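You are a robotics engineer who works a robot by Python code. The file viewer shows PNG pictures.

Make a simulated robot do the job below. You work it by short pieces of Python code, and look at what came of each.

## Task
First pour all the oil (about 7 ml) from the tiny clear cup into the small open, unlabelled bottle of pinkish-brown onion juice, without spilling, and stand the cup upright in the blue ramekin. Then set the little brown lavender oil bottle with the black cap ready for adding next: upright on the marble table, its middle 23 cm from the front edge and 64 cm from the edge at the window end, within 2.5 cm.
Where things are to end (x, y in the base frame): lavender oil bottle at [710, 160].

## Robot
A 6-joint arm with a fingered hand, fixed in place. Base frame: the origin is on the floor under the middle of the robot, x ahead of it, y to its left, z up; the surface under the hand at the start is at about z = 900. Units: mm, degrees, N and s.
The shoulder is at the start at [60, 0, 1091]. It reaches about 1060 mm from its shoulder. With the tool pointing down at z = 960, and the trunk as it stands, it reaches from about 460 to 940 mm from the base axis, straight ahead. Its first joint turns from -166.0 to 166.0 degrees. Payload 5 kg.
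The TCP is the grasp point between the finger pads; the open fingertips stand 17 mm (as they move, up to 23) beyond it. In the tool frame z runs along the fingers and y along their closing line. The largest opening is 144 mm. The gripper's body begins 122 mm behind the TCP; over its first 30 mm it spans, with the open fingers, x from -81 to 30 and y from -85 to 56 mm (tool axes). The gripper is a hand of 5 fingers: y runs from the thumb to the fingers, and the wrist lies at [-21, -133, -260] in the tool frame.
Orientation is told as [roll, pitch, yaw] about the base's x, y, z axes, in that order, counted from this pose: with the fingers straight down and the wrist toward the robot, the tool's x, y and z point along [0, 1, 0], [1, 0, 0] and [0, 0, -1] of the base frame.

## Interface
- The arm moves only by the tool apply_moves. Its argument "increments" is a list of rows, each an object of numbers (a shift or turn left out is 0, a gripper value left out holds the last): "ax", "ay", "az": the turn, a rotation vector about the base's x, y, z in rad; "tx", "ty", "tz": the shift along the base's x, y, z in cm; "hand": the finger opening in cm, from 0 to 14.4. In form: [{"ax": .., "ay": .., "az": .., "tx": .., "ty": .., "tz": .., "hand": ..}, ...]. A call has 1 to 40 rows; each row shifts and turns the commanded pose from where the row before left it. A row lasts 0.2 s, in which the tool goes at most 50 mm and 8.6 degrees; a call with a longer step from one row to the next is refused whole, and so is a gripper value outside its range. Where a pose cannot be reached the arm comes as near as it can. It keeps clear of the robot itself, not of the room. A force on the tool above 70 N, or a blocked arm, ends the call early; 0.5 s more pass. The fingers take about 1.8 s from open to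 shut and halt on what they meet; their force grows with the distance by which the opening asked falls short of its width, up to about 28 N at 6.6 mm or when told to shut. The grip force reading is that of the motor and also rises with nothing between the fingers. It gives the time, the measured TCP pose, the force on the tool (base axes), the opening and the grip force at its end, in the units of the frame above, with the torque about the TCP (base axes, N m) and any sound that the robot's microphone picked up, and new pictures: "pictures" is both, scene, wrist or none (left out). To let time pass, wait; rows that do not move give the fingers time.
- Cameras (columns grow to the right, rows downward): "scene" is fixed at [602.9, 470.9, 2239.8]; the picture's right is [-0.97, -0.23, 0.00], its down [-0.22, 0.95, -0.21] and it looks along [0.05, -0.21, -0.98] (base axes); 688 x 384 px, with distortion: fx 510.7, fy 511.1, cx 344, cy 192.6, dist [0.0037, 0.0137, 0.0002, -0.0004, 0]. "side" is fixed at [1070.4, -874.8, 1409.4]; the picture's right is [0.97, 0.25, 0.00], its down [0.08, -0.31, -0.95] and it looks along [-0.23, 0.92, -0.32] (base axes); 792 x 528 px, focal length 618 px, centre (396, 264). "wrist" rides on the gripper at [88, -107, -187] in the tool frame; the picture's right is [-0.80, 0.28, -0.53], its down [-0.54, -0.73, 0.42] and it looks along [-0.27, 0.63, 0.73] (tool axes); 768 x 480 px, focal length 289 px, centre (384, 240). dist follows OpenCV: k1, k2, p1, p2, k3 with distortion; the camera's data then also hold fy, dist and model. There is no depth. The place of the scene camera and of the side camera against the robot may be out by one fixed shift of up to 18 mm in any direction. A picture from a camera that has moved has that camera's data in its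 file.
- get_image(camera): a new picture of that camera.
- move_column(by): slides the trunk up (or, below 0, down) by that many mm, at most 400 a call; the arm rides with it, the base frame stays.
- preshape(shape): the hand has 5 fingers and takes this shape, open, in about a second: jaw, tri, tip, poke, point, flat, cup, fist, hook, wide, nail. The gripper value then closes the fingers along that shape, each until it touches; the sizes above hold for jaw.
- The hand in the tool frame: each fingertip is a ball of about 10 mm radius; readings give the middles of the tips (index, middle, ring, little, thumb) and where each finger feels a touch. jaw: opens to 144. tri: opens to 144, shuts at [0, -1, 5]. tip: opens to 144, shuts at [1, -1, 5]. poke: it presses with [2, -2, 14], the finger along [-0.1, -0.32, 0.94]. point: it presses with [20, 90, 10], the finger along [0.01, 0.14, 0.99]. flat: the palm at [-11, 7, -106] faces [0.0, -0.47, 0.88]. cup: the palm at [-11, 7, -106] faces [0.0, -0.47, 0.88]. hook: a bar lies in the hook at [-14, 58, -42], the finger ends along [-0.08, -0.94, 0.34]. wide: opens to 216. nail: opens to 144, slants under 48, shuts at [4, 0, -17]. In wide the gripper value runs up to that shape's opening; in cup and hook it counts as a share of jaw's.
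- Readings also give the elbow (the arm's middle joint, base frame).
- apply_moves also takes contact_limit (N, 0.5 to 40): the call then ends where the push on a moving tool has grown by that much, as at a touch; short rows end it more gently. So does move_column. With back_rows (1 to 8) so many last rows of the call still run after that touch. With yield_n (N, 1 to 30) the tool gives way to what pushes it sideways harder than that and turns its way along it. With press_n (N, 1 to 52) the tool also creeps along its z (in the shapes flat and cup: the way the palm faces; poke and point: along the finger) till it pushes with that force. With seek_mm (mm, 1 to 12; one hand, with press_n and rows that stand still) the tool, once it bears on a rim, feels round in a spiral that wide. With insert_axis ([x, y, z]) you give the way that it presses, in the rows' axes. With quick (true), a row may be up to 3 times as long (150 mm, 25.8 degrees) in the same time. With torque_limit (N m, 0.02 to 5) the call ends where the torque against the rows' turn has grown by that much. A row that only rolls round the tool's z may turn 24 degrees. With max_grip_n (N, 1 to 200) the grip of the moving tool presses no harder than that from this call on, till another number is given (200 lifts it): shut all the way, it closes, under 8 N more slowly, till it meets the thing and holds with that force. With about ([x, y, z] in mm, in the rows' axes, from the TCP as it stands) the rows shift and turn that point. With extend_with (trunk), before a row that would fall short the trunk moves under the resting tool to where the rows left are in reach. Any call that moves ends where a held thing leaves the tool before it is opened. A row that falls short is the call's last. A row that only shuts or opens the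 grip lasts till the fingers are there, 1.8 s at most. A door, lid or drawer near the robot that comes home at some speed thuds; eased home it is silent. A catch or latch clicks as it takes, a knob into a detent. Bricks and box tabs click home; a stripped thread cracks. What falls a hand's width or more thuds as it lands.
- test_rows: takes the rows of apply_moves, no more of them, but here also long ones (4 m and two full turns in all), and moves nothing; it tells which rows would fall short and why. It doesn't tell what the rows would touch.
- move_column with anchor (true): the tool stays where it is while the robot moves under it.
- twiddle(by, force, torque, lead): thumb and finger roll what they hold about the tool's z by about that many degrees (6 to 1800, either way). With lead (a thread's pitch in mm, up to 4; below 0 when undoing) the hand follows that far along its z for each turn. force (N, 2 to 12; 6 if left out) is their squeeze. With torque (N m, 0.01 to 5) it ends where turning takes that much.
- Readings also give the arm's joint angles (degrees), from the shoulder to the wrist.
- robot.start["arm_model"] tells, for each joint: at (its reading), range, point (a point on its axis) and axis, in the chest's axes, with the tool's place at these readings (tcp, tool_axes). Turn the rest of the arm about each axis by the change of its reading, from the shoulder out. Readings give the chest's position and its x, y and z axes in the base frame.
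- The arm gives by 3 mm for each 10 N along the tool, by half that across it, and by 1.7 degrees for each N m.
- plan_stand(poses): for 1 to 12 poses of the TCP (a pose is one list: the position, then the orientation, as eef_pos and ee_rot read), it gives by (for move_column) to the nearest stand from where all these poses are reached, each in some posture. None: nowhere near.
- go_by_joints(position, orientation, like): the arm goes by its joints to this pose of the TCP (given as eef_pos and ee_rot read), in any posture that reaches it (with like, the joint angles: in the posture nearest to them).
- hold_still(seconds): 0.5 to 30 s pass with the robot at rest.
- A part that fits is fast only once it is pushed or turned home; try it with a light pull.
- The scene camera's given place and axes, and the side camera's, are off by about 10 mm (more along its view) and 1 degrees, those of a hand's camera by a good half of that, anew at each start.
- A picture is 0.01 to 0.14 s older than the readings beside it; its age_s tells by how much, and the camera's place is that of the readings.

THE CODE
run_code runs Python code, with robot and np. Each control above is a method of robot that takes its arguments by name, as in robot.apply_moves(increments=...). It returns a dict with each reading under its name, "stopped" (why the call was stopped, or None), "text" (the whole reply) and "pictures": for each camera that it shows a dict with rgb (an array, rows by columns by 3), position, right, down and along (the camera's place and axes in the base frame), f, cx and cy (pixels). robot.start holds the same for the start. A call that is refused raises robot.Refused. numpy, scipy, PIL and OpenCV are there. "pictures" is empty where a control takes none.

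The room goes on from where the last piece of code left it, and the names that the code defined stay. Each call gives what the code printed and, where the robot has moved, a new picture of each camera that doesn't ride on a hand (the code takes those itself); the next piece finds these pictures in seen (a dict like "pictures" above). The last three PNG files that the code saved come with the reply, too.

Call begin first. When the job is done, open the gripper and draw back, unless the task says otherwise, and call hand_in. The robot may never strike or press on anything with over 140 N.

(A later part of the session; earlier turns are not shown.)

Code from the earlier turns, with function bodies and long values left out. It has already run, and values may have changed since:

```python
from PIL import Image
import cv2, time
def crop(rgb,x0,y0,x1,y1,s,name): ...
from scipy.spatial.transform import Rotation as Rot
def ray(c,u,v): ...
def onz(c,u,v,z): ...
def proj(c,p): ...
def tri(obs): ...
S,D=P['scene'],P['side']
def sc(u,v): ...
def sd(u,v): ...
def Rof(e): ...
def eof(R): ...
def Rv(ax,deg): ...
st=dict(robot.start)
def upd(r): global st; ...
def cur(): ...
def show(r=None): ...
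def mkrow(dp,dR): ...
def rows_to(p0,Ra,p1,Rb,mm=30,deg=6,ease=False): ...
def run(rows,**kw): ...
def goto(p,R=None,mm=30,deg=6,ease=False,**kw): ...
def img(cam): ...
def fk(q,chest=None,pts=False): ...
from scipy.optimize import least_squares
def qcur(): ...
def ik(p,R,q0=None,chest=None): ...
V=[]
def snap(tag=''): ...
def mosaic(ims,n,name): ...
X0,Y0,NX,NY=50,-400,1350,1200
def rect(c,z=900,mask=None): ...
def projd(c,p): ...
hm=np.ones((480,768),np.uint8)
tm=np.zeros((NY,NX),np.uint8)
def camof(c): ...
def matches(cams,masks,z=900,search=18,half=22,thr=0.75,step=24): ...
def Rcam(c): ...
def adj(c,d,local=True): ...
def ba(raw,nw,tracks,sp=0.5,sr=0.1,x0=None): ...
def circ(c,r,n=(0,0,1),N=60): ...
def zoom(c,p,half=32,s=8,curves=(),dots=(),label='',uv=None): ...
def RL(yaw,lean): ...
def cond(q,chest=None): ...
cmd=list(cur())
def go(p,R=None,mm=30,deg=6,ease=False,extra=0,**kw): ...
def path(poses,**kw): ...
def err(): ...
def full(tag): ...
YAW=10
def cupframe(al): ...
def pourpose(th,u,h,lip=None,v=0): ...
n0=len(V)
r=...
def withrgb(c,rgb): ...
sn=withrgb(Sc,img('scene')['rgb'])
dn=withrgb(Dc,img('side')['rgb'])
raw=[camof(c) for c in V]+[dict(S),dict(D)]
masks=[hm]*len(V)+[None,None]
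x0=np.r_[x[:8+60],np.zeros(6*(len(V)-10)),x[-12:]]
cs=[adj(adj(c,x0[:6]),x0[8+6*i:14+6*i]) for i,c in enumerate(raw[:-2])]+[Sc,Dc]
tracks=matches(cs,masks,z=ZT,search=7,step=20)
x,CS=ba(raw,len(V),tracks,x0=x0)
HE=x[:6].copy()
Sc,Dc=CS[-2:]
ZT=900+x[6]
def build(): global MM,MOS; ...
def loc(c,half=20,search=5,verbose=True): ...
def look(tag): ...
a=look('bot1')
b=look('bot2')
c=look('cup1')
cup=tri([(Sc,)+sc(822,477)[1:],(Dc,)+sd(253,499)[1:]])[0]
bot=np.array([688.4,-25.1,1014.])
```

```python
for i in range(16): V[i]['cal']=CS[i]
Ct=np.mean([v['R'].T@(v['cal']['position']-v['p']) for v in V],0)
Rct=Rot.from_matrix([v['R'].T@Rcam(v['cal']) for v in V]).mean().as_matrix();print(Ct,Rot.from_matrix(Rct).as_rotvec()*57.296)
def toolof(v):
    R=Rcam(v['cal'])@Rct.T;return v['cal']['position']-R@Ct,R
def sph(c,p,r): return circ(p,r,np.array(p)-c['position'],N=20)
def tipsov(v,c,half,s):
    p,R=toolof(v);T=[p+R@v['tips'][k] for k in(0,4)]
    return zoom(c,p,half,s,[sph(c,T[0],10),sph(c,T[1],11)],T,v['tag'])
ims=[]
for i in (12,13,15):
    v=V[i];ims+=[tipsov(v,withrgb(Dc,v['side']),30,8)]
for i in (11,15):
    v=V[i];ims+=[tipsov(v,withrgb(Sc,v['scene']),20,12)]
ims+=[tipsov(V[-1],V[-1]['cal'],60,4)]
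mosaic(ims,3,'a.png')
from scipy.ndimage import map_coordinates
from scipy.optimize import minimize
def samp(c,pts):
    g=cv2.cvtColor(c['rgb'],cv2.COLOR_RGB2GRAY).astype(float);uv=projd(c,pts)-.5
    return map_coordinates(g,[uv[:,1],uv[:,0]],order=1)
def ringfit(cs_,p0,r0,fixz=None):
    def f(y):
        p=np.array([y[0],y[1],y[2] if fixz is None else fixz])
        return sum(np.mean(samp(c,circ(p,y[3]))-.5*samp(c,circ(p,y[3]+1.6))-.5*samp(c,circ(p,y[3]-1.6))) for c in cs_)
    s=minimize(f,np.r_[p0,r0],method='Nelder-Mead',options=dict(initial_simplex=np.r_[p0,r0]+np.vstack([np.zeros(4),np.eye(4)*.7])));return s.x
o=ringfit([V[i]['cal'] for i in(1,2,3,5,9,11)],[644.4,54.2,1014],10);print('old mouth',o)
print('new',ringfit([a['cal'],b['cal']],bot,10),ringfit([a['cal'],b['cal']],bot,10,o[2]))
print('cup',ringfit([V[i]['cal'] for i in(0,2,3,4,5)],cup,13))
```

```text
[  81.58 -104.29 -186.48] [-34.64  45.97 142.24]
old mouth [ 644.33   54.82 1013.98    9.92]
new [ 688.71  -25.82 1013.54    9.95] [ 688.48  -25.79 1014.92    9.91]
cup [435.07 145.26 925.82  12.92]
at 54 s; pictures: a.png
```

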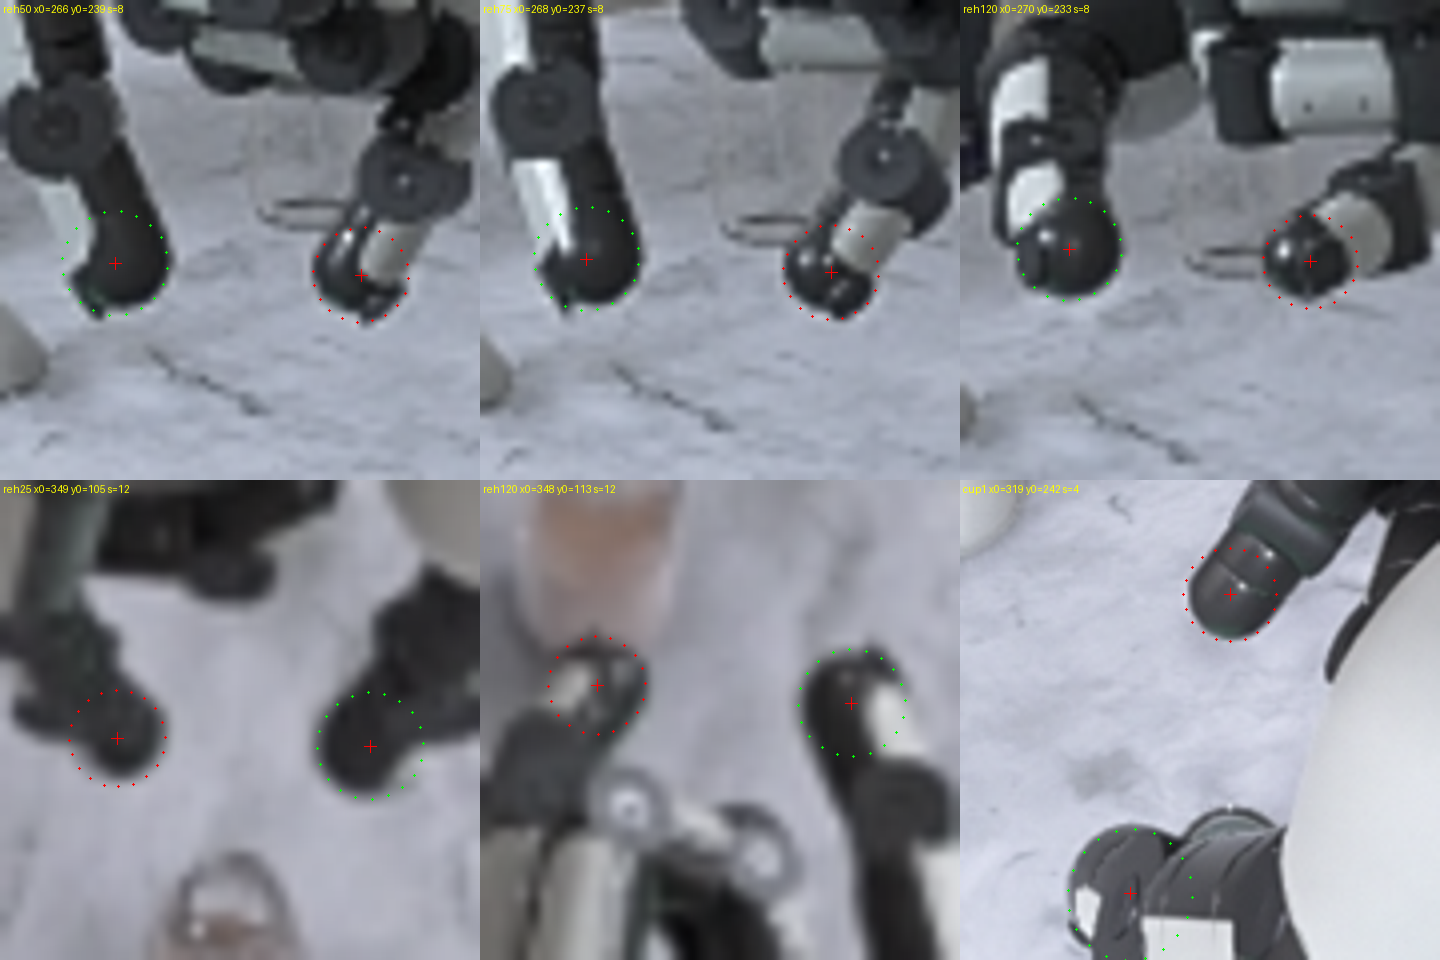

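```python
bot=np.array([688.6,-25.8,1014.]);cup=np.array([435.1,145.3,926.5])
pc=np.array([0.3,-0.5,5.0]);Rg=RL(40,-40)
tgt=np.array([cup[0],cup[1],916.])-Rg@pc
go(tgt+[0,0,25],Rg,mm=8,contact_limit=4);upd(robot.hold_still(seconds=.6));show();v=look('cup2')
p,R=toolof(v);off=p+R@pc-(cmd[0]+cmd[1]@pc);print('off',off,'rot',Rot.from_matrix(R@Rg.T).as_rotvec()*57.3)
r=go(tgt-off,Rg,mm=3,contact_limit=3);upd(robot.hold_still(seconds=.6));show();v=look('cup3')
p,R=toolof(v);print('pinch centre',p+R@pc,'tips',[p+R@v['tips'][k] for k in (0,4)])
def cupov(v,c,half,s,cu=None,ax=(0,0,1)):
    cu=cup if cu is None else cu
    p,R=toolof(v);T=[p+R@v['tips'][k] for k in(0,4)]
    return zoom(c,p,half,s,[circ(cu,13.8,ax,N=24),sph(c,T[0],10),sph(c,T[1],11)],T,v['tag'])
mosaic([cupov(v,v['cal'],60,6),cupov(v,withrgb(Dc,v['side']),60,6),cupov(v,withrgb(Sc,v['scene']),30,12)],3,'a.png')
```

```text
t 56.5 pos [437.6, 143.6, 942.4] rot [40.2, 0.2, 40.0] F [0.3, 0.3, 0.0] w 42.8 gf 0.1 q [12.0, 0.2, 0.0, 123.6, 31.4, 85.5, -89.4] stop None
loc n 502 d [-0.44 -0.46  0.09  0.05 -0.04  0.  ] res 0.04
cup2 cam in cmd frame [  80.92 -103.24 -186.04] [-34.41  45.89 142.45]
off [ 0.1   0.71 -0.82] rot [ 0.06  0.25 -0.  ]
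t 59.3 pos [437.0, 143.5, 919.1] rot [40.2, 0.2, 40.0] F [-0.6, 0.3, -0.6] w 42.8 gf 0.0 q [12.0, 2.4, 0.0, 125.1, 33.5, 82.9, -91.7] stop None
loc n 539 d [-0.81 -0.44  1.48  0.01  0.04 -0.01] res 0.04
cup3 cam in cmd frame [  80.61 -102.5  -185.52] [-34.43  45.89 142.45]
pinch centre [435.63 145.83 915.39] tips [array([461.04, 167.81, 914.55]), array([410.28, 123.76, 914.82])]
at 59 s; pictures: scene, side
```

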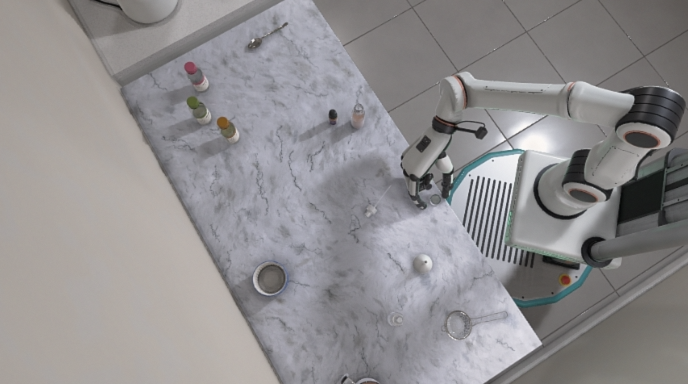

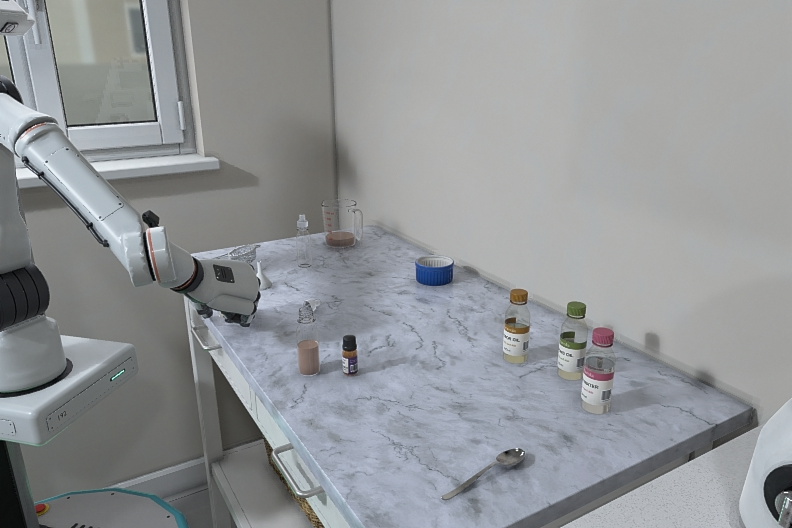

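```python
go(cmd[0]+[-0.4,-0.4,0.6])
run([dict(hand=4.2),dict(hand=3.8),dict(hand=3.4),dict(tx=0.0)]);upd(robot.hold_still(seconds=.6));print(st['text']);v=look('cup4')
p,R=toolof(v);print('pinch centre',p+R@pc,'tips',[p+R@v['tips'][k] for k in (0,4)])
mosaic([cupov(v,v['cal'],50,8),cupov(v,withrgb(Sc,v['scene']),25,16)],2,'a.png')
```

```text
clock: 61.8
eef_pos: [437.8, 142.5, 920.6]
ee_rot: [40.2, 0.2, 40.0]
contact_force: [0.3, 0.0, -0.2]
mean force: [-0.07, -0.24, -0.12]
torque: [0.0, 0.0, 0.02]
grip_width: 34.4
grasp_force: 0.1
shape: tip
fingertips: [[0.9, 27.9, 5.6], [-12.6, -5.8, -67.4], [-35.0, -10.3, -79.2], [-51.2, -11.9, -87.8], [0.2, -28.2, 4.3]]
joint angles: [12.1, 2.3, 0.0, 125.1, 33.3, 83.1, -91.7]
elbow: [111.2, -10.2, 1323.6]
trunk travel left (down, up): [-380.0, 210.0]
chest position: [1.0, 1.0, 971.1]
chest axes: [[1.0, 0.0, -0.0006], [0.0, 1.0, -0.0004], [0.0006, 0.0004, 1.0]]
loc n 144 d [ 0.19 -1.91  0.28  0.09  0.01 -0.02] res 0.04
cup4 cam in cmd frame [  80.71 -102.83 -185.89] [-34.42  45.88 142.46]
pinch centre [435.05 145.1  916.33] tips [array([456.26, 164.  , 916.19]), array([414.17, 126.89, 916.88])]
at 62 s; pictures: scene, side, a.png
```

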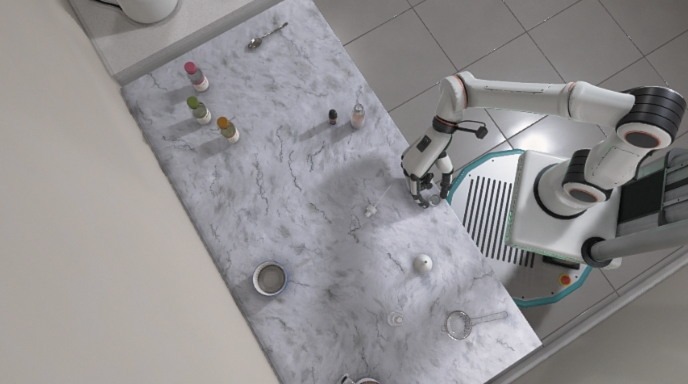

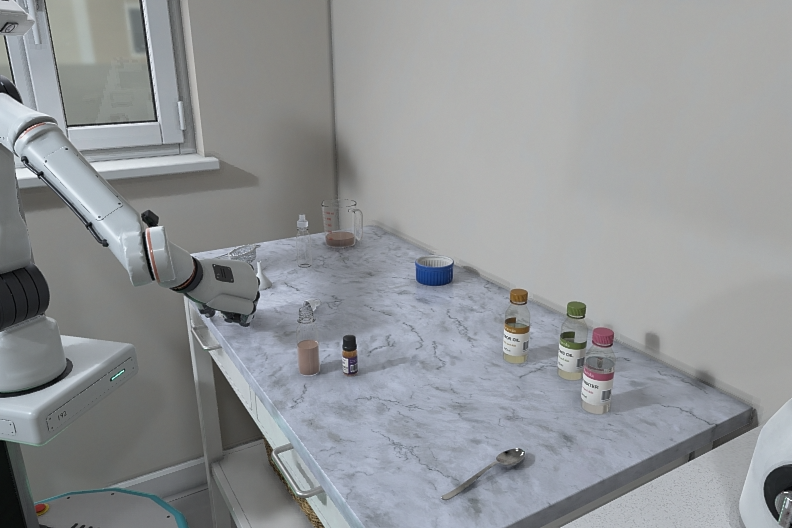

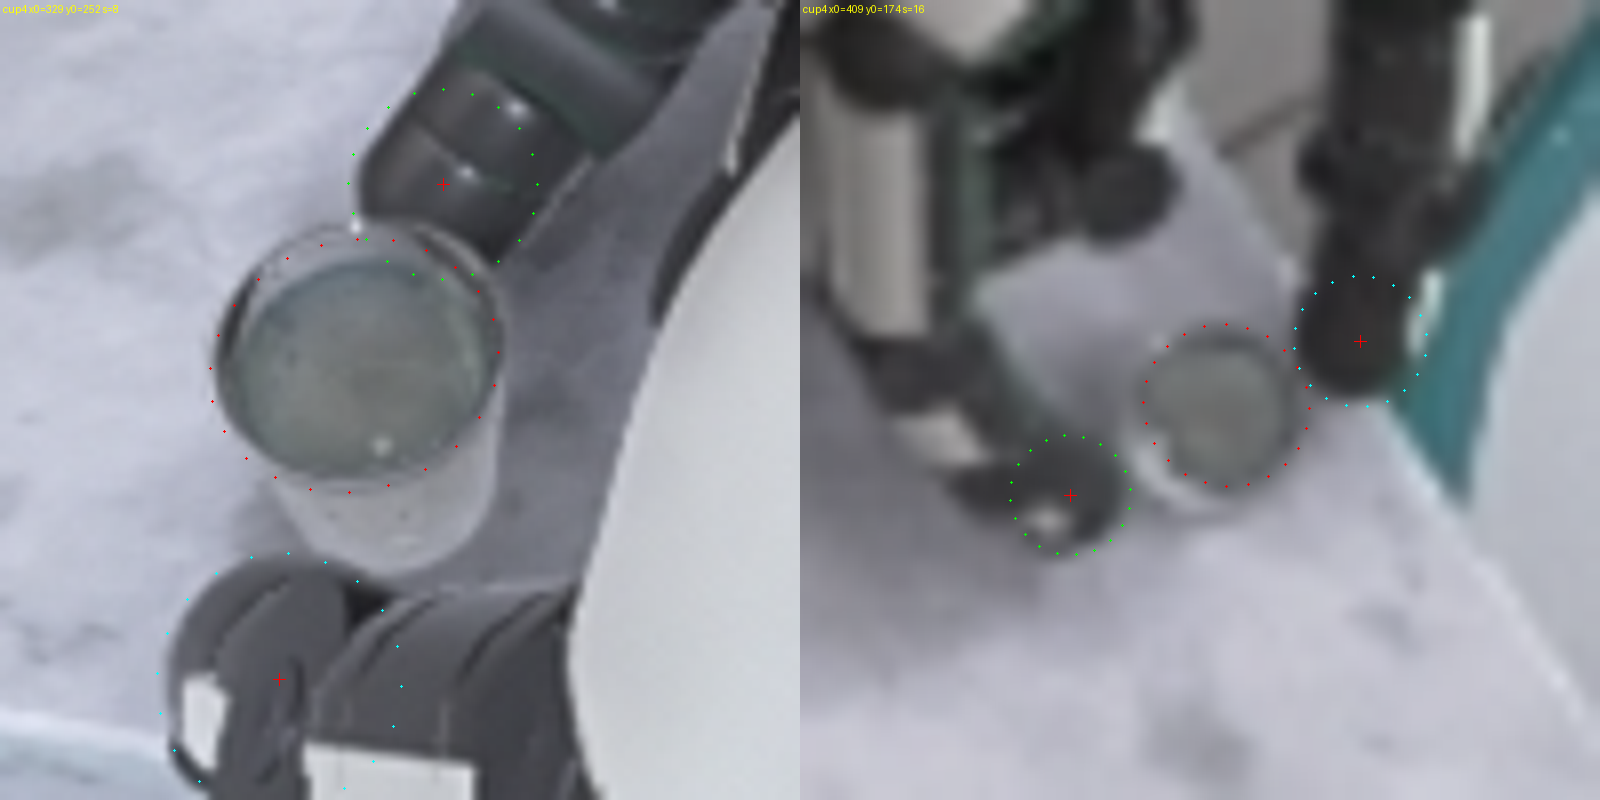

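```python
def cupm(c,cu,ax=np.array([0,0,1.]),half=26,s=14,oil=True):
    cv=[circ(cu,13.9,ax,N=30),circ(cu-27*ax,10.8,ax,N=30)]+([circ(cu-5.5*ax,12.0,ax,N=30)] if oil else [])
    return zoom(c,cu-10*ax,half,s,cv)
cu=np.array([435.1,145.3,927.5])
sd0=np.mean([V[i]['side'] for i in (7,8,9,12,13,14,15)],0).astype(np.uint8)
mosaic([cupm(v['cal'],cu,half=30,s=12),cupm(withrgb(Dc,sd0),cu,half=15,s=24),cupm(V[2]['cal'],cu,half=30,s=12),cupm(V[5]['cal'],cu,half=30,s=12)],2,'a.png')
```

```text
at 62 s; pictures: a.png
```

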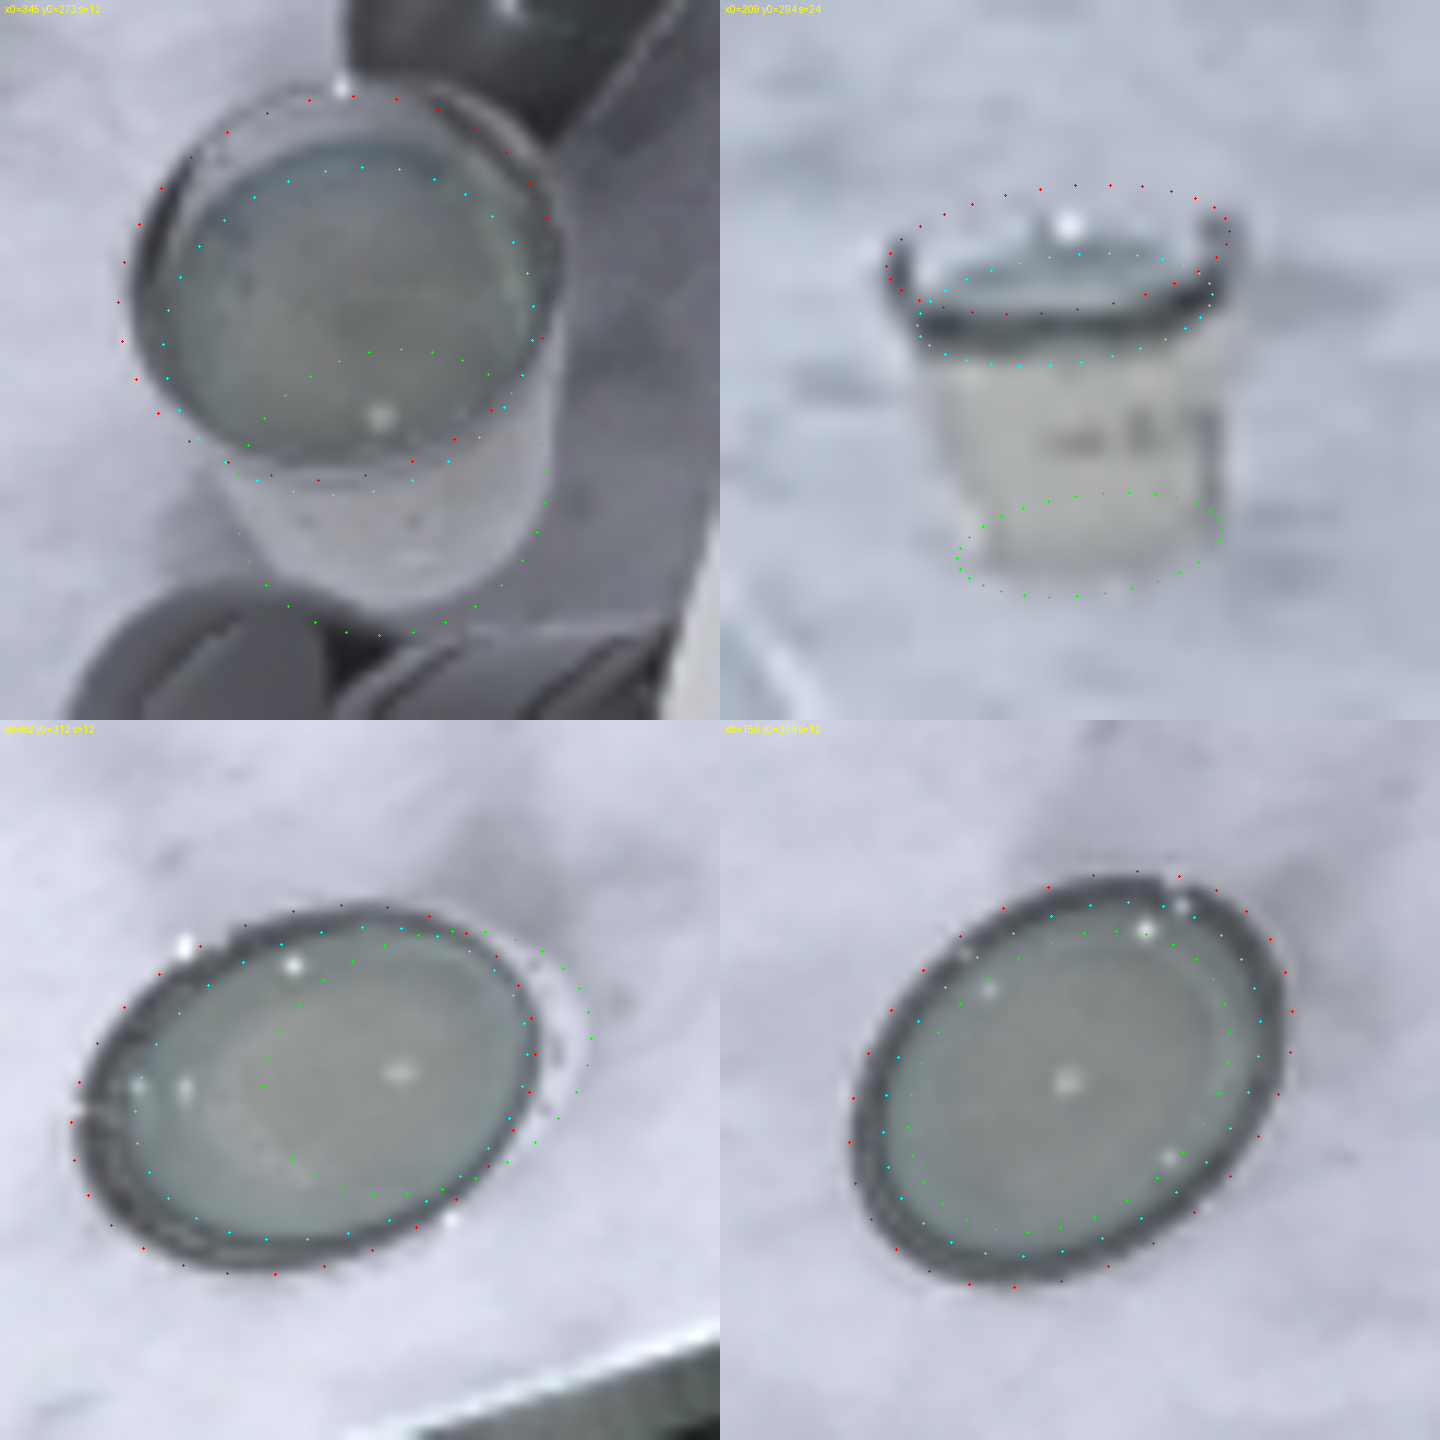

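```python
def loc2(v):
    c1=loc(v,search=8); return c1
for k in V[-3:]:
    k['cal']=loc2(k);p,R=toolof(k);print(k['tag'],p+R@pc)
mosaic([cupm(k['cal'],cu,half=30,s=12) for k in V[-2:]],2,'a.png')
def tablecmp(k,ctr,h=70,s=5):
    o,m=rect(k['cal'],ZT);x_,y_=int(ctr[0]-X0),int(ctr[1]-Y0)
    return np.array(Image.fromarray(np.clip(o[y_-h:y_+h,x_-h:x_+h],0,255).astype(np.uint8)).convert('RGB').resize((2*h*s,)*2,Image.BICUBIC))
```

```text
loc n 502 d [-0.44 -0.46  0.09  0.05 -0.04  0.  ] res 0.04
cup2 [435.2  146.01 940.18]
loc n 539 d [-0.81 -0.44  1.48  0.01  0.04 -0.01] res 0.04
cup3 [435.63 145.83 915.39]
loc n 492 d [ 0.22 -1.9   0.31  0.09  0.01 -0.03] res 0.05
cup4 [435.08 145.1  916.31]
at 62 s; pictures: a.png
```

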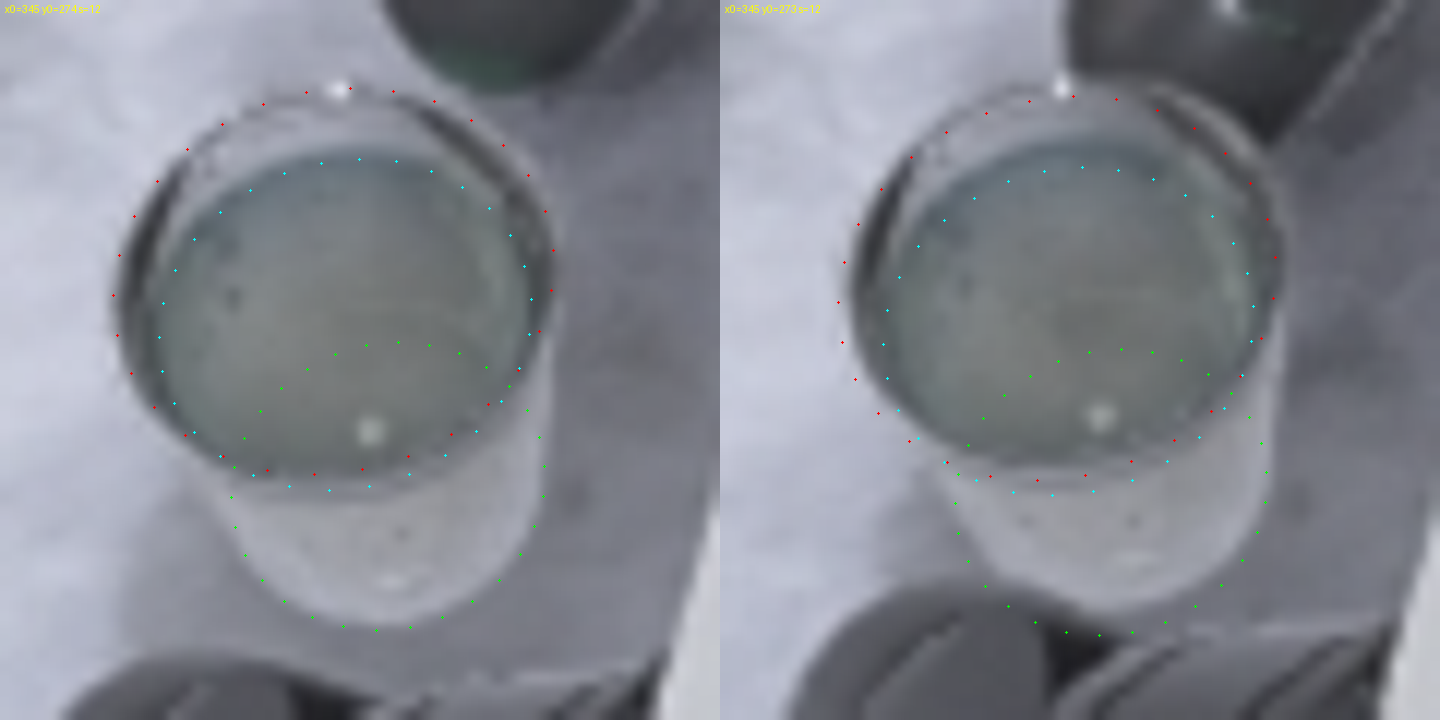

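```python
r=run([dict(hand=0.0),dict(tx=0.0),dict(tx=0.0)],max_grip_n=4);print(r['text'])
upd(robot.hold_still(seconds=1.0));print(st['text']);v=look('cup5')
p,R=toolof(v);print('pinch centre',p+R@pc,'tips',[p+R@v['tips'][k] for k in (0,4)])
mosaic([cupm(v['cal'],cu,half=40,s=10),cupov(v,withrgb(Sc,v['scene']),25,16)],2,'a.png')
```

```text
clock: 63.5
eef_pos: [437.8, 142.5, 920.6]
ee_rot: [40.2, 0.2, 40.0]
contact_force: [-0.6, -0.3, -0.4]
mean force: [0.17, -0.15, 0.1]
torque: [0.0, 0.01, -0.03]
grip_width: 21.2
grasp_force: 4.4
shape: tip
fingertips: [[0.6, 19.5, 5.9], [-11.9, -5.7, -76.5], [-35.7, -8.9, -88.7], [-51.7, -9.6, -95.4], [0.0, -23.6, 4.8]]
touch: [[1.9, 10.9, 4.4], -, -, -, [1.2, -14.6, 4.0]]
joint angles: [12.1, 2.3, 0.0, 125.1, 33.3, 83.1, -91.7]
elbow: [111.2, -10.2, 1323.6]
joints allow a turn about the tool's z of: [180.0, -60.0]
trunk travel left (down, up): [-380.0, 210.0]
chest position: [1.0, 1.0, 971.1]
chest axes: [[1.0, 0.0, -0.0006], [0.0, 1.0, -0.0004], [0.0006, 0.0004, 1.0]]
clock: 64.5
eef_pos: [437.8, 142.5, 920.6]
ee_rot: [40.2, 0.2, 40.0]
contact_force: [0.9, 0.1, 0.3]
mean force: [0.11, 0.13, -0.02]
torque: [0.02, 0.0, -0.01]
grip_width: 21.2
grasp_force: 4.6
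shape: tip
fingertips: [[0.6, 19.5, 5.9], [-11.4, -4.1, -77.8], [-35.7, -8.9, -88.7], [-51.7, -9.6, -95.4], [0.0, -23.6, 4.8]]
touch: [[0.6, 11.1, 5.1], -, -, -, [1.0, -13.4, 3.7]]
joint angles: [12.1, 2.3, 0.0, 125.1, 33.3, 83.1, -91.7]
elbow: [111.2, -10.2, 1323.6]
trunk travel left (down, up): [-380.0, 210.0]
chest position: [1.0, 1.0, 971.1]
chest axes: [[1.0, 0.0, -0.0006], [0.0, 1.0, -0.0004], [0.0006, 0.0004, 1.0]]
loc n 135 d [ 0.17 -1.96  0.37  0.09  0.01 -0.03] res 0.03
cup5 cam in cmd frame [  80.66 -102.81 -185.89] [-34.41  45.88 142.46]
pinch centre [435.07 145.11 916.31] tips [array([449.86, 158.58, 915.77]), array([417.6 , 129.98, 916.34])]
at 65 s; pictures: scene, side, a.png
```

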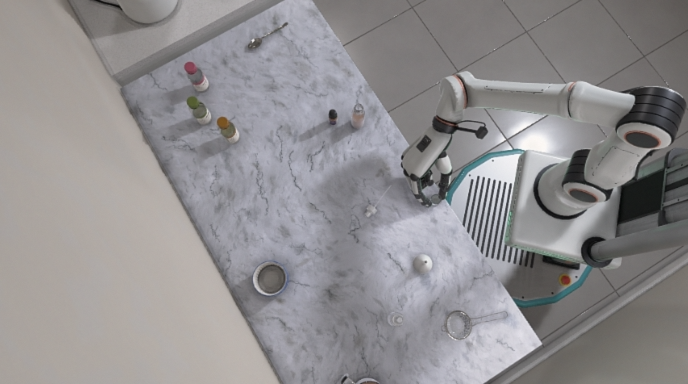

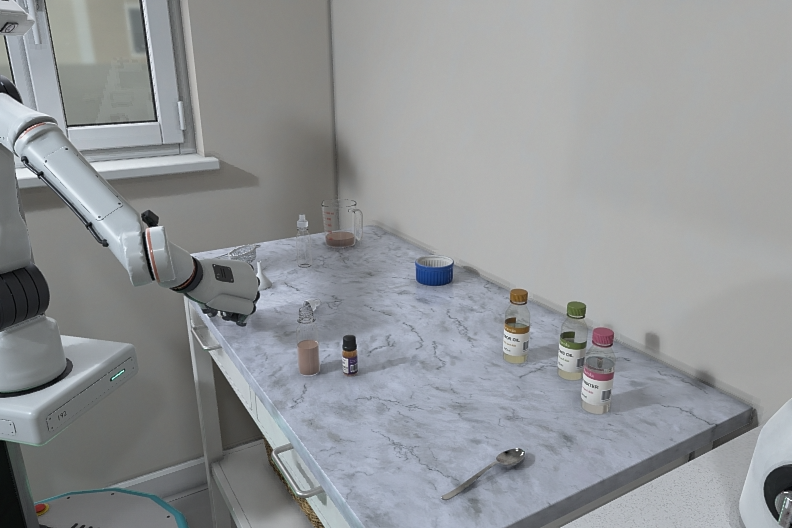

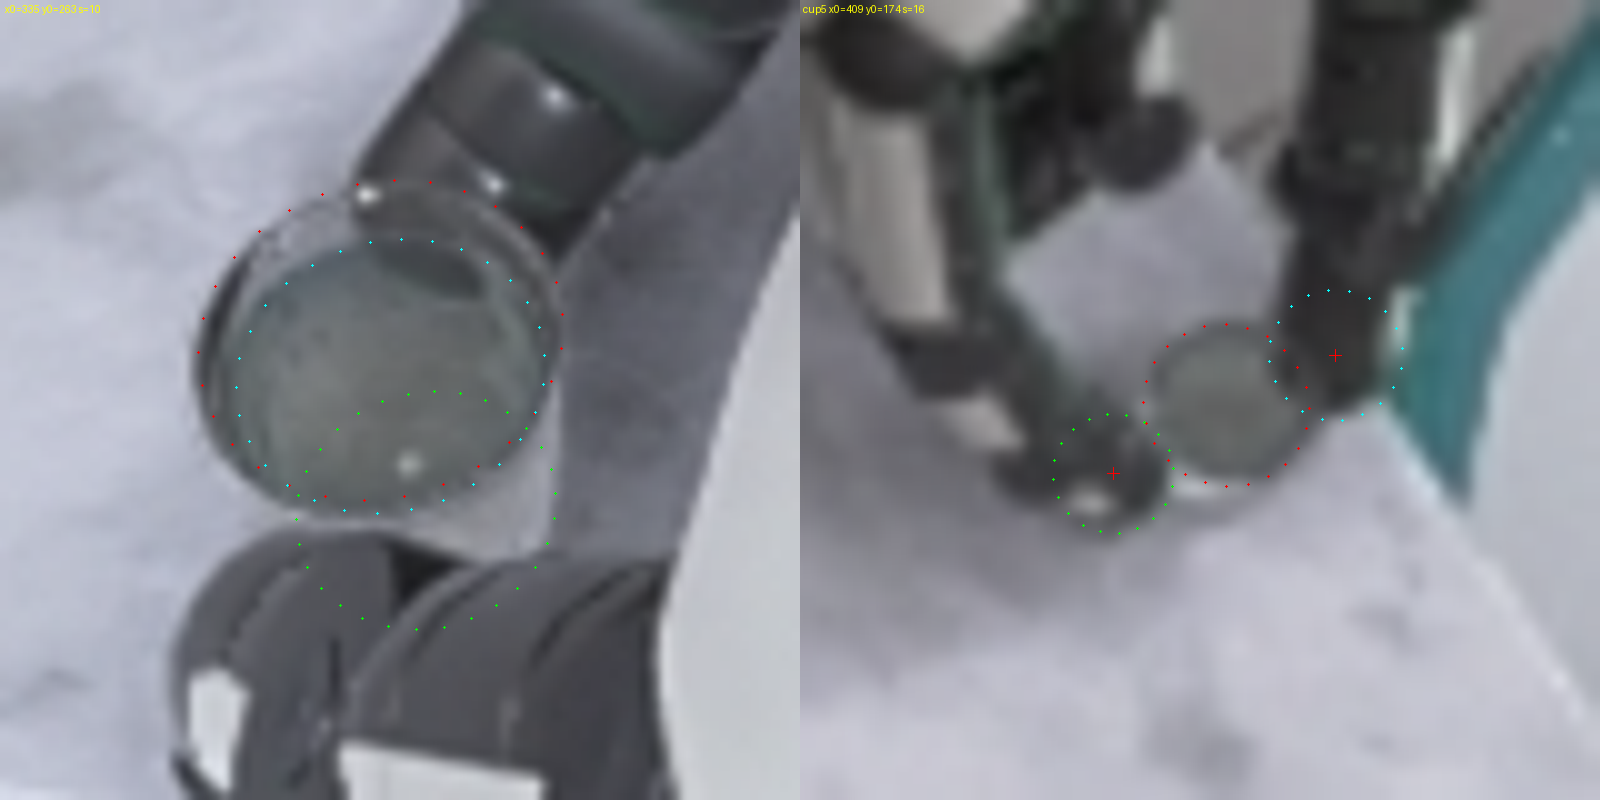

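```python
g0=v
_loc=loc
def loc(c,half=20,search=8,verbose=True): return _loc(c,half,search,verbose)
go(cmd[0]+[0,0,12],mm=2.5,ease=True);upd(robot.hold_still(seconds=.8));print(st['text']);g1=look('lift1')
mosaic([zoom(k['cal'],None,35,10,uv=(375,303),label=k['tag']) for k in (g0,g1)],2,'a.png')
```

```text
clock: 67.3
eef_pos: [438.6, 141.7, 930.9]
ee_rot: [40.2, 0.2, 40.0]
contact_force: [1.0, -0.2, -0.3]
mean force: [0.21, -0.13, -0.07]
torque: [-0.03, 0.0, -0.02]
grip_width: 21.2
grasp_force: 4.6
shape: tip
fingertips: [[0.6, 19.5, 5.9], [-11.4, -4.1, -77.8], [-35.7, -8.9, -88.7], [-51.7, -9.6, -95.4], [0.0, -23.6, 4.8]]
touch: [[1.1, 11.3, 4.6], -, -, -, [0.7, -13.9, 3.5]]
joint angles: [12.2, 1.2, 0.0, 124.3, 32.2, 84.4, -90.6]
elbow: [107.3, -9.2, 1324.4]
trunk travel left (down, up): [-380.0, 210.0]
chest position: [1.0, 1.0, 971.1]
chest axes: [[1.0, 0.0, -0.0006], [0.0, 1.0, -0.0004], [0.0006, 0.0004, 1.0]]
loc n 528 d [ 0.04 -1.65  0.39  0.04  0.04  0.04] res 0.04
lift1 cam in cmd frame [  80.26 -103.2  -186.48] [-34.41  45.88 142.45]
at 67 s; pictures: scene, side, a.png
```

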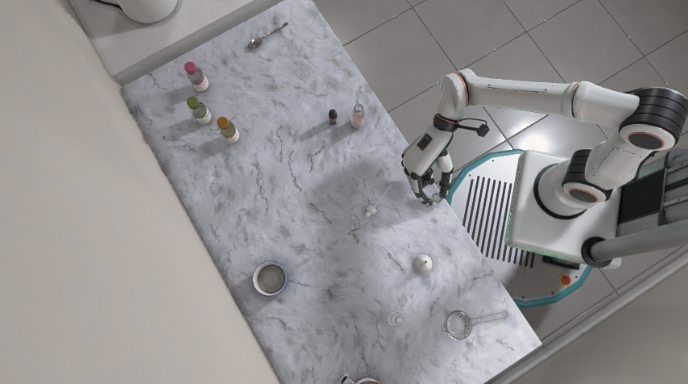

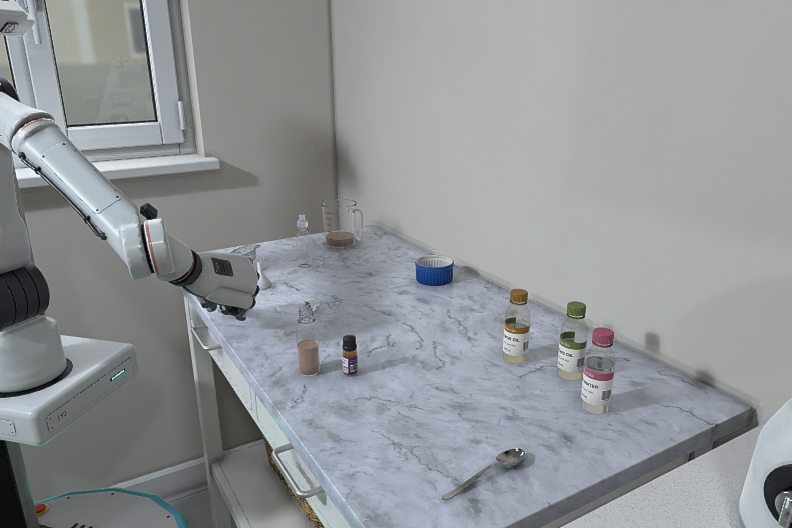

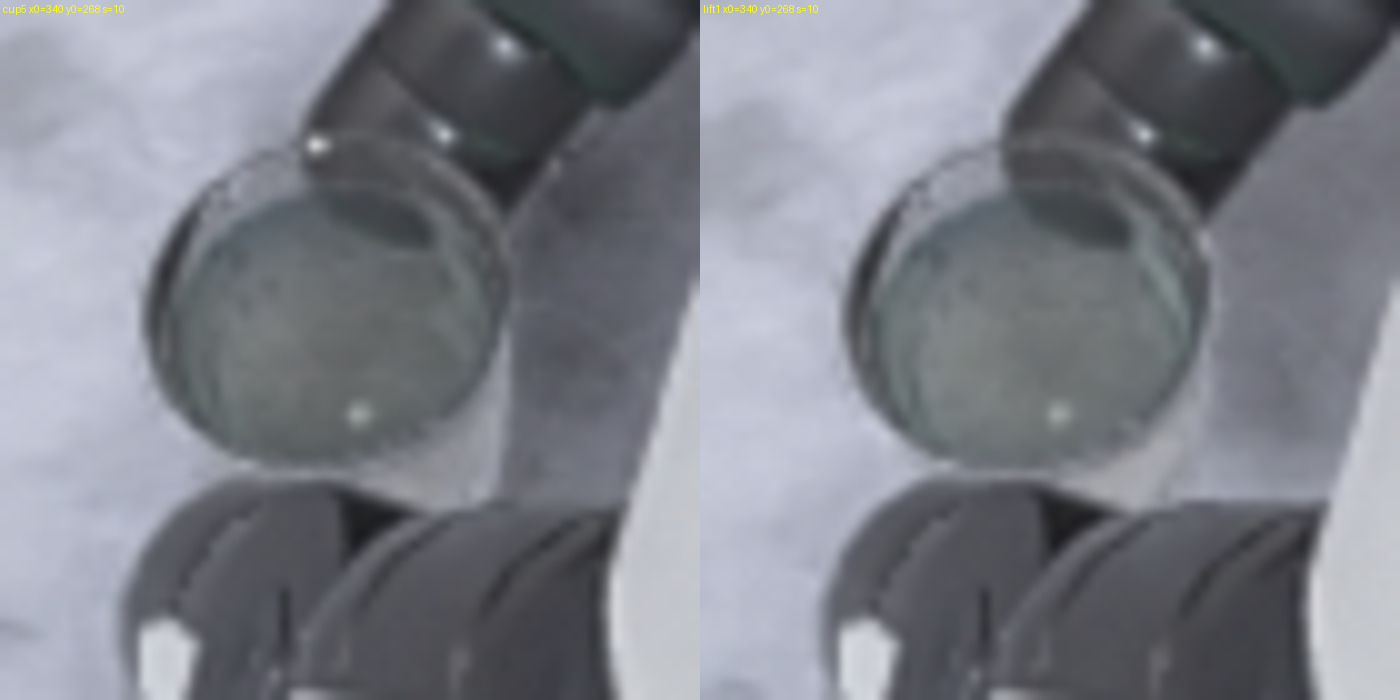

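```python
p,R=toolof(g0);cu=np.array([434.8,145.0,927.3])
rim_t=R.T@(cu-p);at=R.T@np.array([0,0,1.]);et=np.array([1.,0,0]);et-=at*(et@at);et/=np.linalg.norm(et);nt=np.cross(et,at)*-1
print('rim in tool',rim_t,'axis',at,'e',et)
lip_t=rim_t+13.7*et
def cuppts():
    t=np.linspace(0,2*np.pi,72)[:,None];ring=np.cos(t)*et+np.sin(t)*np.cross(at,et)
    return np.vstack([rim_t-d*at+ring*(13.9 if d<=2.5 else 13.2-2.4*d/27) for d in np.arange(0,27.1,.5)])
CP=cuppts()
def clear(p,R):
    W=p+CP@R.T-bot;rr=np.hypot(W[:,0],W[:,1]);
    d1=np.hypot(np.maximum(rr-11.2,0),np.maximum(W[:,2],0)); d2=np.hypot(np.maximum(rr-12.2,0),np.maximum(W[:,2]+2,0));d3=np.hypot(np.maximum(rr-14,0),np.maximum(W[:,2]+14,0))
    T=p+np.array([[.6,19.5,5.9],[0,-23.6,4.8]])@R.T-bot;tr=np.hypot(T[:,0],T[:,1])
    return min(d1.min(),d2.min(),d3.min()),(np.hypot(np.maximum(tr-12.2,0),np.maximum(T[:,2],0))-12).min()
U=-3.5
TH=[0,10,15,20,25,30,35,40,50,60,70,80,90,100,110,120];HH=[]
for th in TH:
    h=4.5
    while min(clear(*pourpose(th,U,h)))<2.8:h+=.25
    HH.append(h)
print(list(zip(TH,HH)))
q=qcur()
for th in (0,20,40,60,80,100,120):
    pp,RR=pourpose(th,U,np.interp(th,TH,HH));q,e=ik(pp,RR,q);print(th,round(e,1),round(cond(q),2),q.round(),(pp+RR@Ct).round())
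go(cmd[0]+[0,0,135],mm=12,ease=True)
p1,R1=pourpose(0,-12,55)
go(p1,R1,mm=14,deg=2,ease=True);upd(robot.hold_still(seconds=.8));print(st['text']);v=look('pre0')
def povs(v,c,half,s):
    p,R=toolof(v)
    return zoom(c,(bot+p+R@lip_t)/2,half,s,[circ(p+R@rim_t,13.9,R@at,N=30),circ(bot,11,N=30),circ(p+R@(rim_t-27*at),10.8,R@at,N=20)],[p+R@lip_t],v['tag'])
def three(v): return [povs(v,v['cal'],50,6),povs(v,withrgb(Dc,v['side']),50,6),povs(v,withrgb(Sc,v['scene']),25,12)]
mosaic(three(v),3,'a.png')
```

```text
rim in tool [ 7.46 -0.8  -3.33] axis [ 0.65 -0.   -0.76] e [0.76 0.   0.65]
[(0, 30.0), (10, 29.0), (15, 27.25), (20, 22.0), (25, 17.75), (30, 15.0), (35, 12.75), (40, 11.0), (50, 8.25), (60, 6.25), (70, 4.5), (80, 4.5), (90, 4.5), (100, 4.5), (110, 4.5), (120, 4.5)]
0 0.0 0.34 [ 25.  24.  79.  30.  84. -62.] [ 600. -121. 1232.]
20 0.0 0.34 [ 19.  17.  82.  19.  70. -55.] [ 588.  -53. 1238.]
40 0.0 0.34 [ 10.  10.  88.   2.  55. -42.] [ 576.   15. 1217.]
60 0.0 0.3 [ -0.   6.  94. -27.  47. -21.] [ 565.   76. 1179.]
80 0.0 0.29 [-10.   6.  99. -63.  49.   2.] [ 557.  122. 1125.]
100 0.0 0.34 [-19.   9. 104. -94.  61.  15.] [ 553.  148. 1059.]
120 0.0 0.41 [ -24.   16.  108. -119.   78.   18.] [553. 150. 989.]
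clock: 79.9
eef_pos: [694.7, -54.9, 1059.0]
ee_rot: [40.1, 0.3, 10.0]
contact_force: [0.3, 0.4, -0.3]
mean force: [0.06, -0.08, -0.12]
torque: [0.01, 0.01, 0.01]
grip_width: 21.2
grasp_force: 3.4
shape: tip
fingertips: [[0.6, 19.5, 5.9], [-11.4, -4.1, -77.8], [-35.7, -8.9, -88.7], [-51.7, -9.6, -95.4], [0.0, -23.6, 4.8]]
touch: [[1.0, 11.1, 5.3], -, -, -, [0.7, -13.6, 4.2]]
joint angles: [25.8, 24.6, 0.0, 75.0, 27.7, 87.3, -60.3]
elbow: [224.2, -81.1, 1278.2]
trunk travel left (down, up): [-380.0, 210.0]
chest position: [1.6, 0.4, 971.1]
chest axes: [[1.0, 0.0, -0.0013], [0.0, 1.0, 0.0002], [0.0013, -0.0002, 1.0]]
loc n 579 d [-0.11 -0.51 -0.52 -0.02  0.03  0.02] res 0.03
pre0 cam in cmd frame [  80.58 -102.83 -185.52] [-34.6   45.68 142.57]
at 80 s; pictures: scene, side, a.png
```

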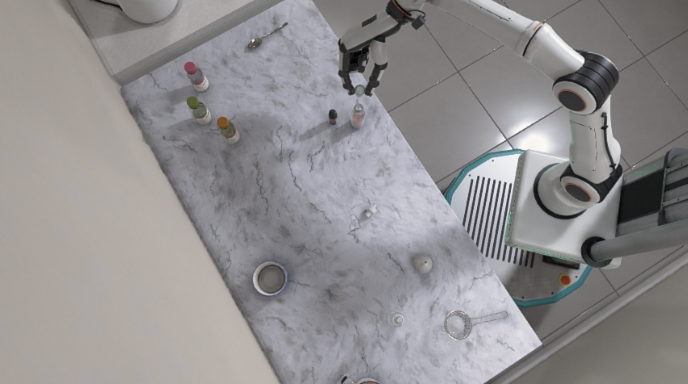

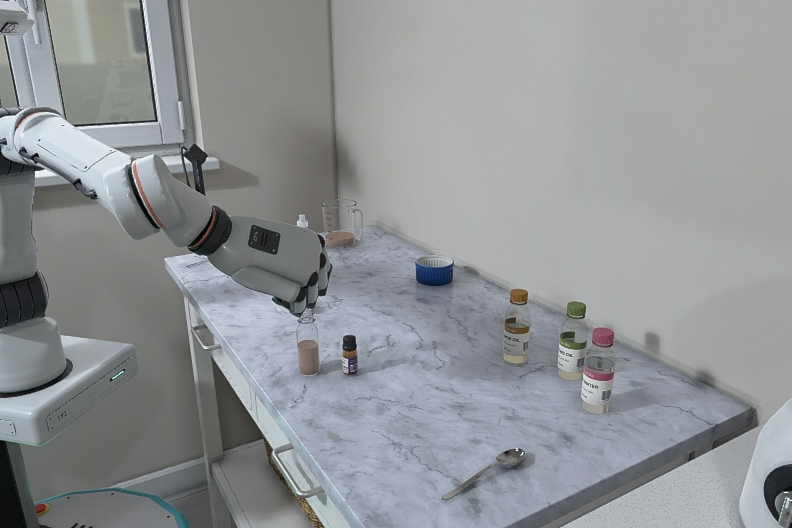

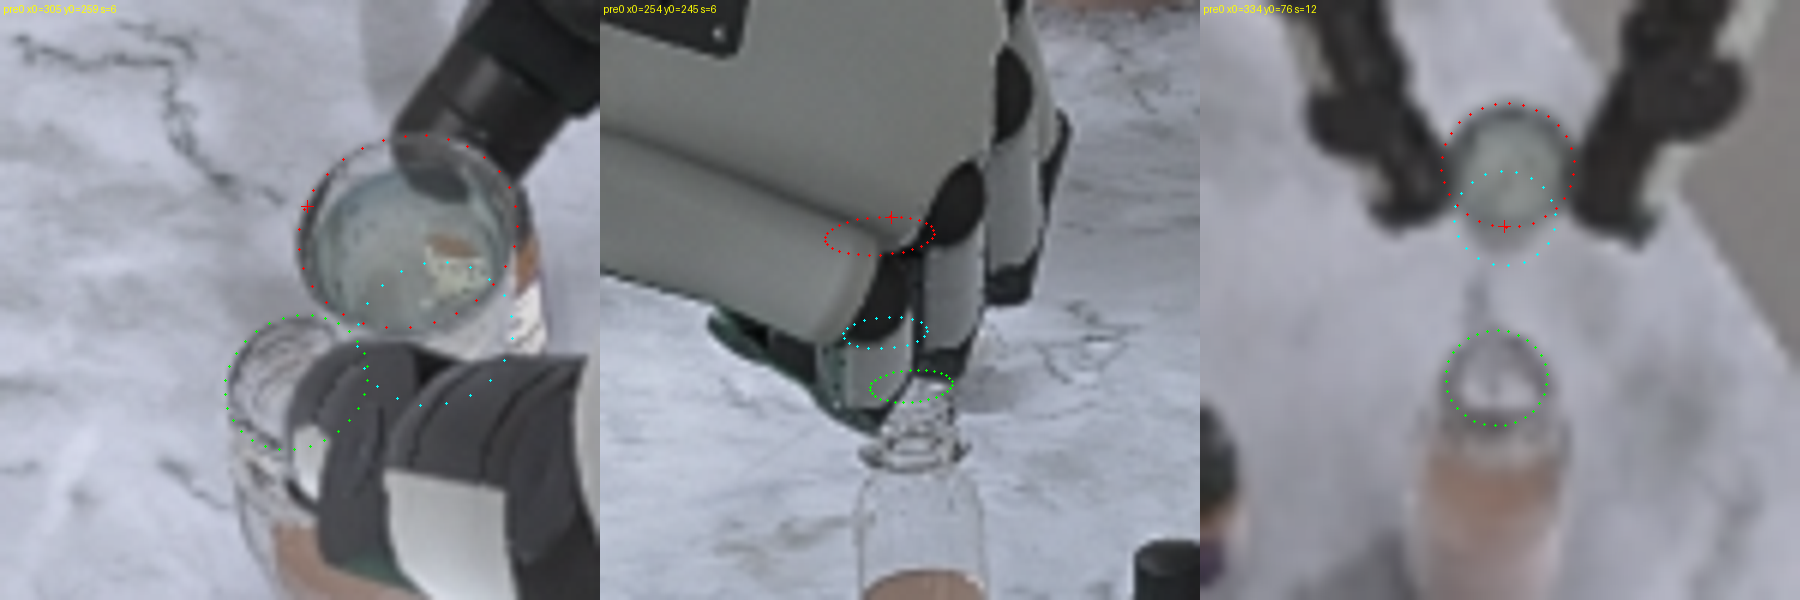

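```python
E_=RL(YAW,0)[:,0];N_=RL(YAW,0)[:,1]
def lipoff(v):
    p,R=toolof(v);d=p+R@lip_t-(v['cmd'][0]+v['cmd'][1]@lip_t);return d
def uvh(d): return np.array([d@E_,d@N_,d[2]])
for k in V:
    if 'cmd' in k and k['tag'][:3] in('reh','pre','bot'): print(k['tag'],uvh(lipoff(k)))
OFF=lipoff(v)
def pp(th,u,h):
    p,R=pourpose(th,u,h);return p-OFF,R
go(*pp(10,-4,32),mm=3,deg=1.2,ease=True);upd(robot.hold_still(seconds=.8));show();v=look('pre10')
p,R=toolof(v);print('lip u,v,h',uvh(p+R@lip_t-bot),'off',uvh(lipoff(v)))
mosaic([povs(v,v['cal'],45,10),povs(v,withrgb(Sc,v['scene']),25,18)],2,'a.png')
```

```text
reh0 [-0.02  0.81  0.46]
reh25 [ 0.53  0.75 -0.05]
reh50 [-0.06  0.6  -1.13]
reh75 [ 0.21  1.41 -0.93]
reh100 [ 0.52  1.35 -0.42]
reh120 [-0.16  2.78 -0.98]
bot1 [-1.21  0.7  -1.29]
bot2 [-1.    0.94 -1.87]
pre0 [ 0.04  0.42 -1.87]
t 83.6 pos [693.0, -48.0, 1042.6] rot [30.1, 0.4, 10.1] F [-0.5, 0.3, -0.4] w 21.2 gf 3.9 q [22.4, 20.4, 0.0, 79.3, 23.9, 78.1, -58.1] stop None
loc n 497 d [ 0.4  -0.34  0.08  0.01 -0.    0.03] res 0.03
pre10 cam in cmd frame [  81.05 -101.9  -185.91] [-34.54  45.6  142.6 ]
lip u,v,h [-3.94  0.69 32.51] off [ 0.09  1.11 -1.36]
at 84 s; pictures: scene, side, a.png
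```

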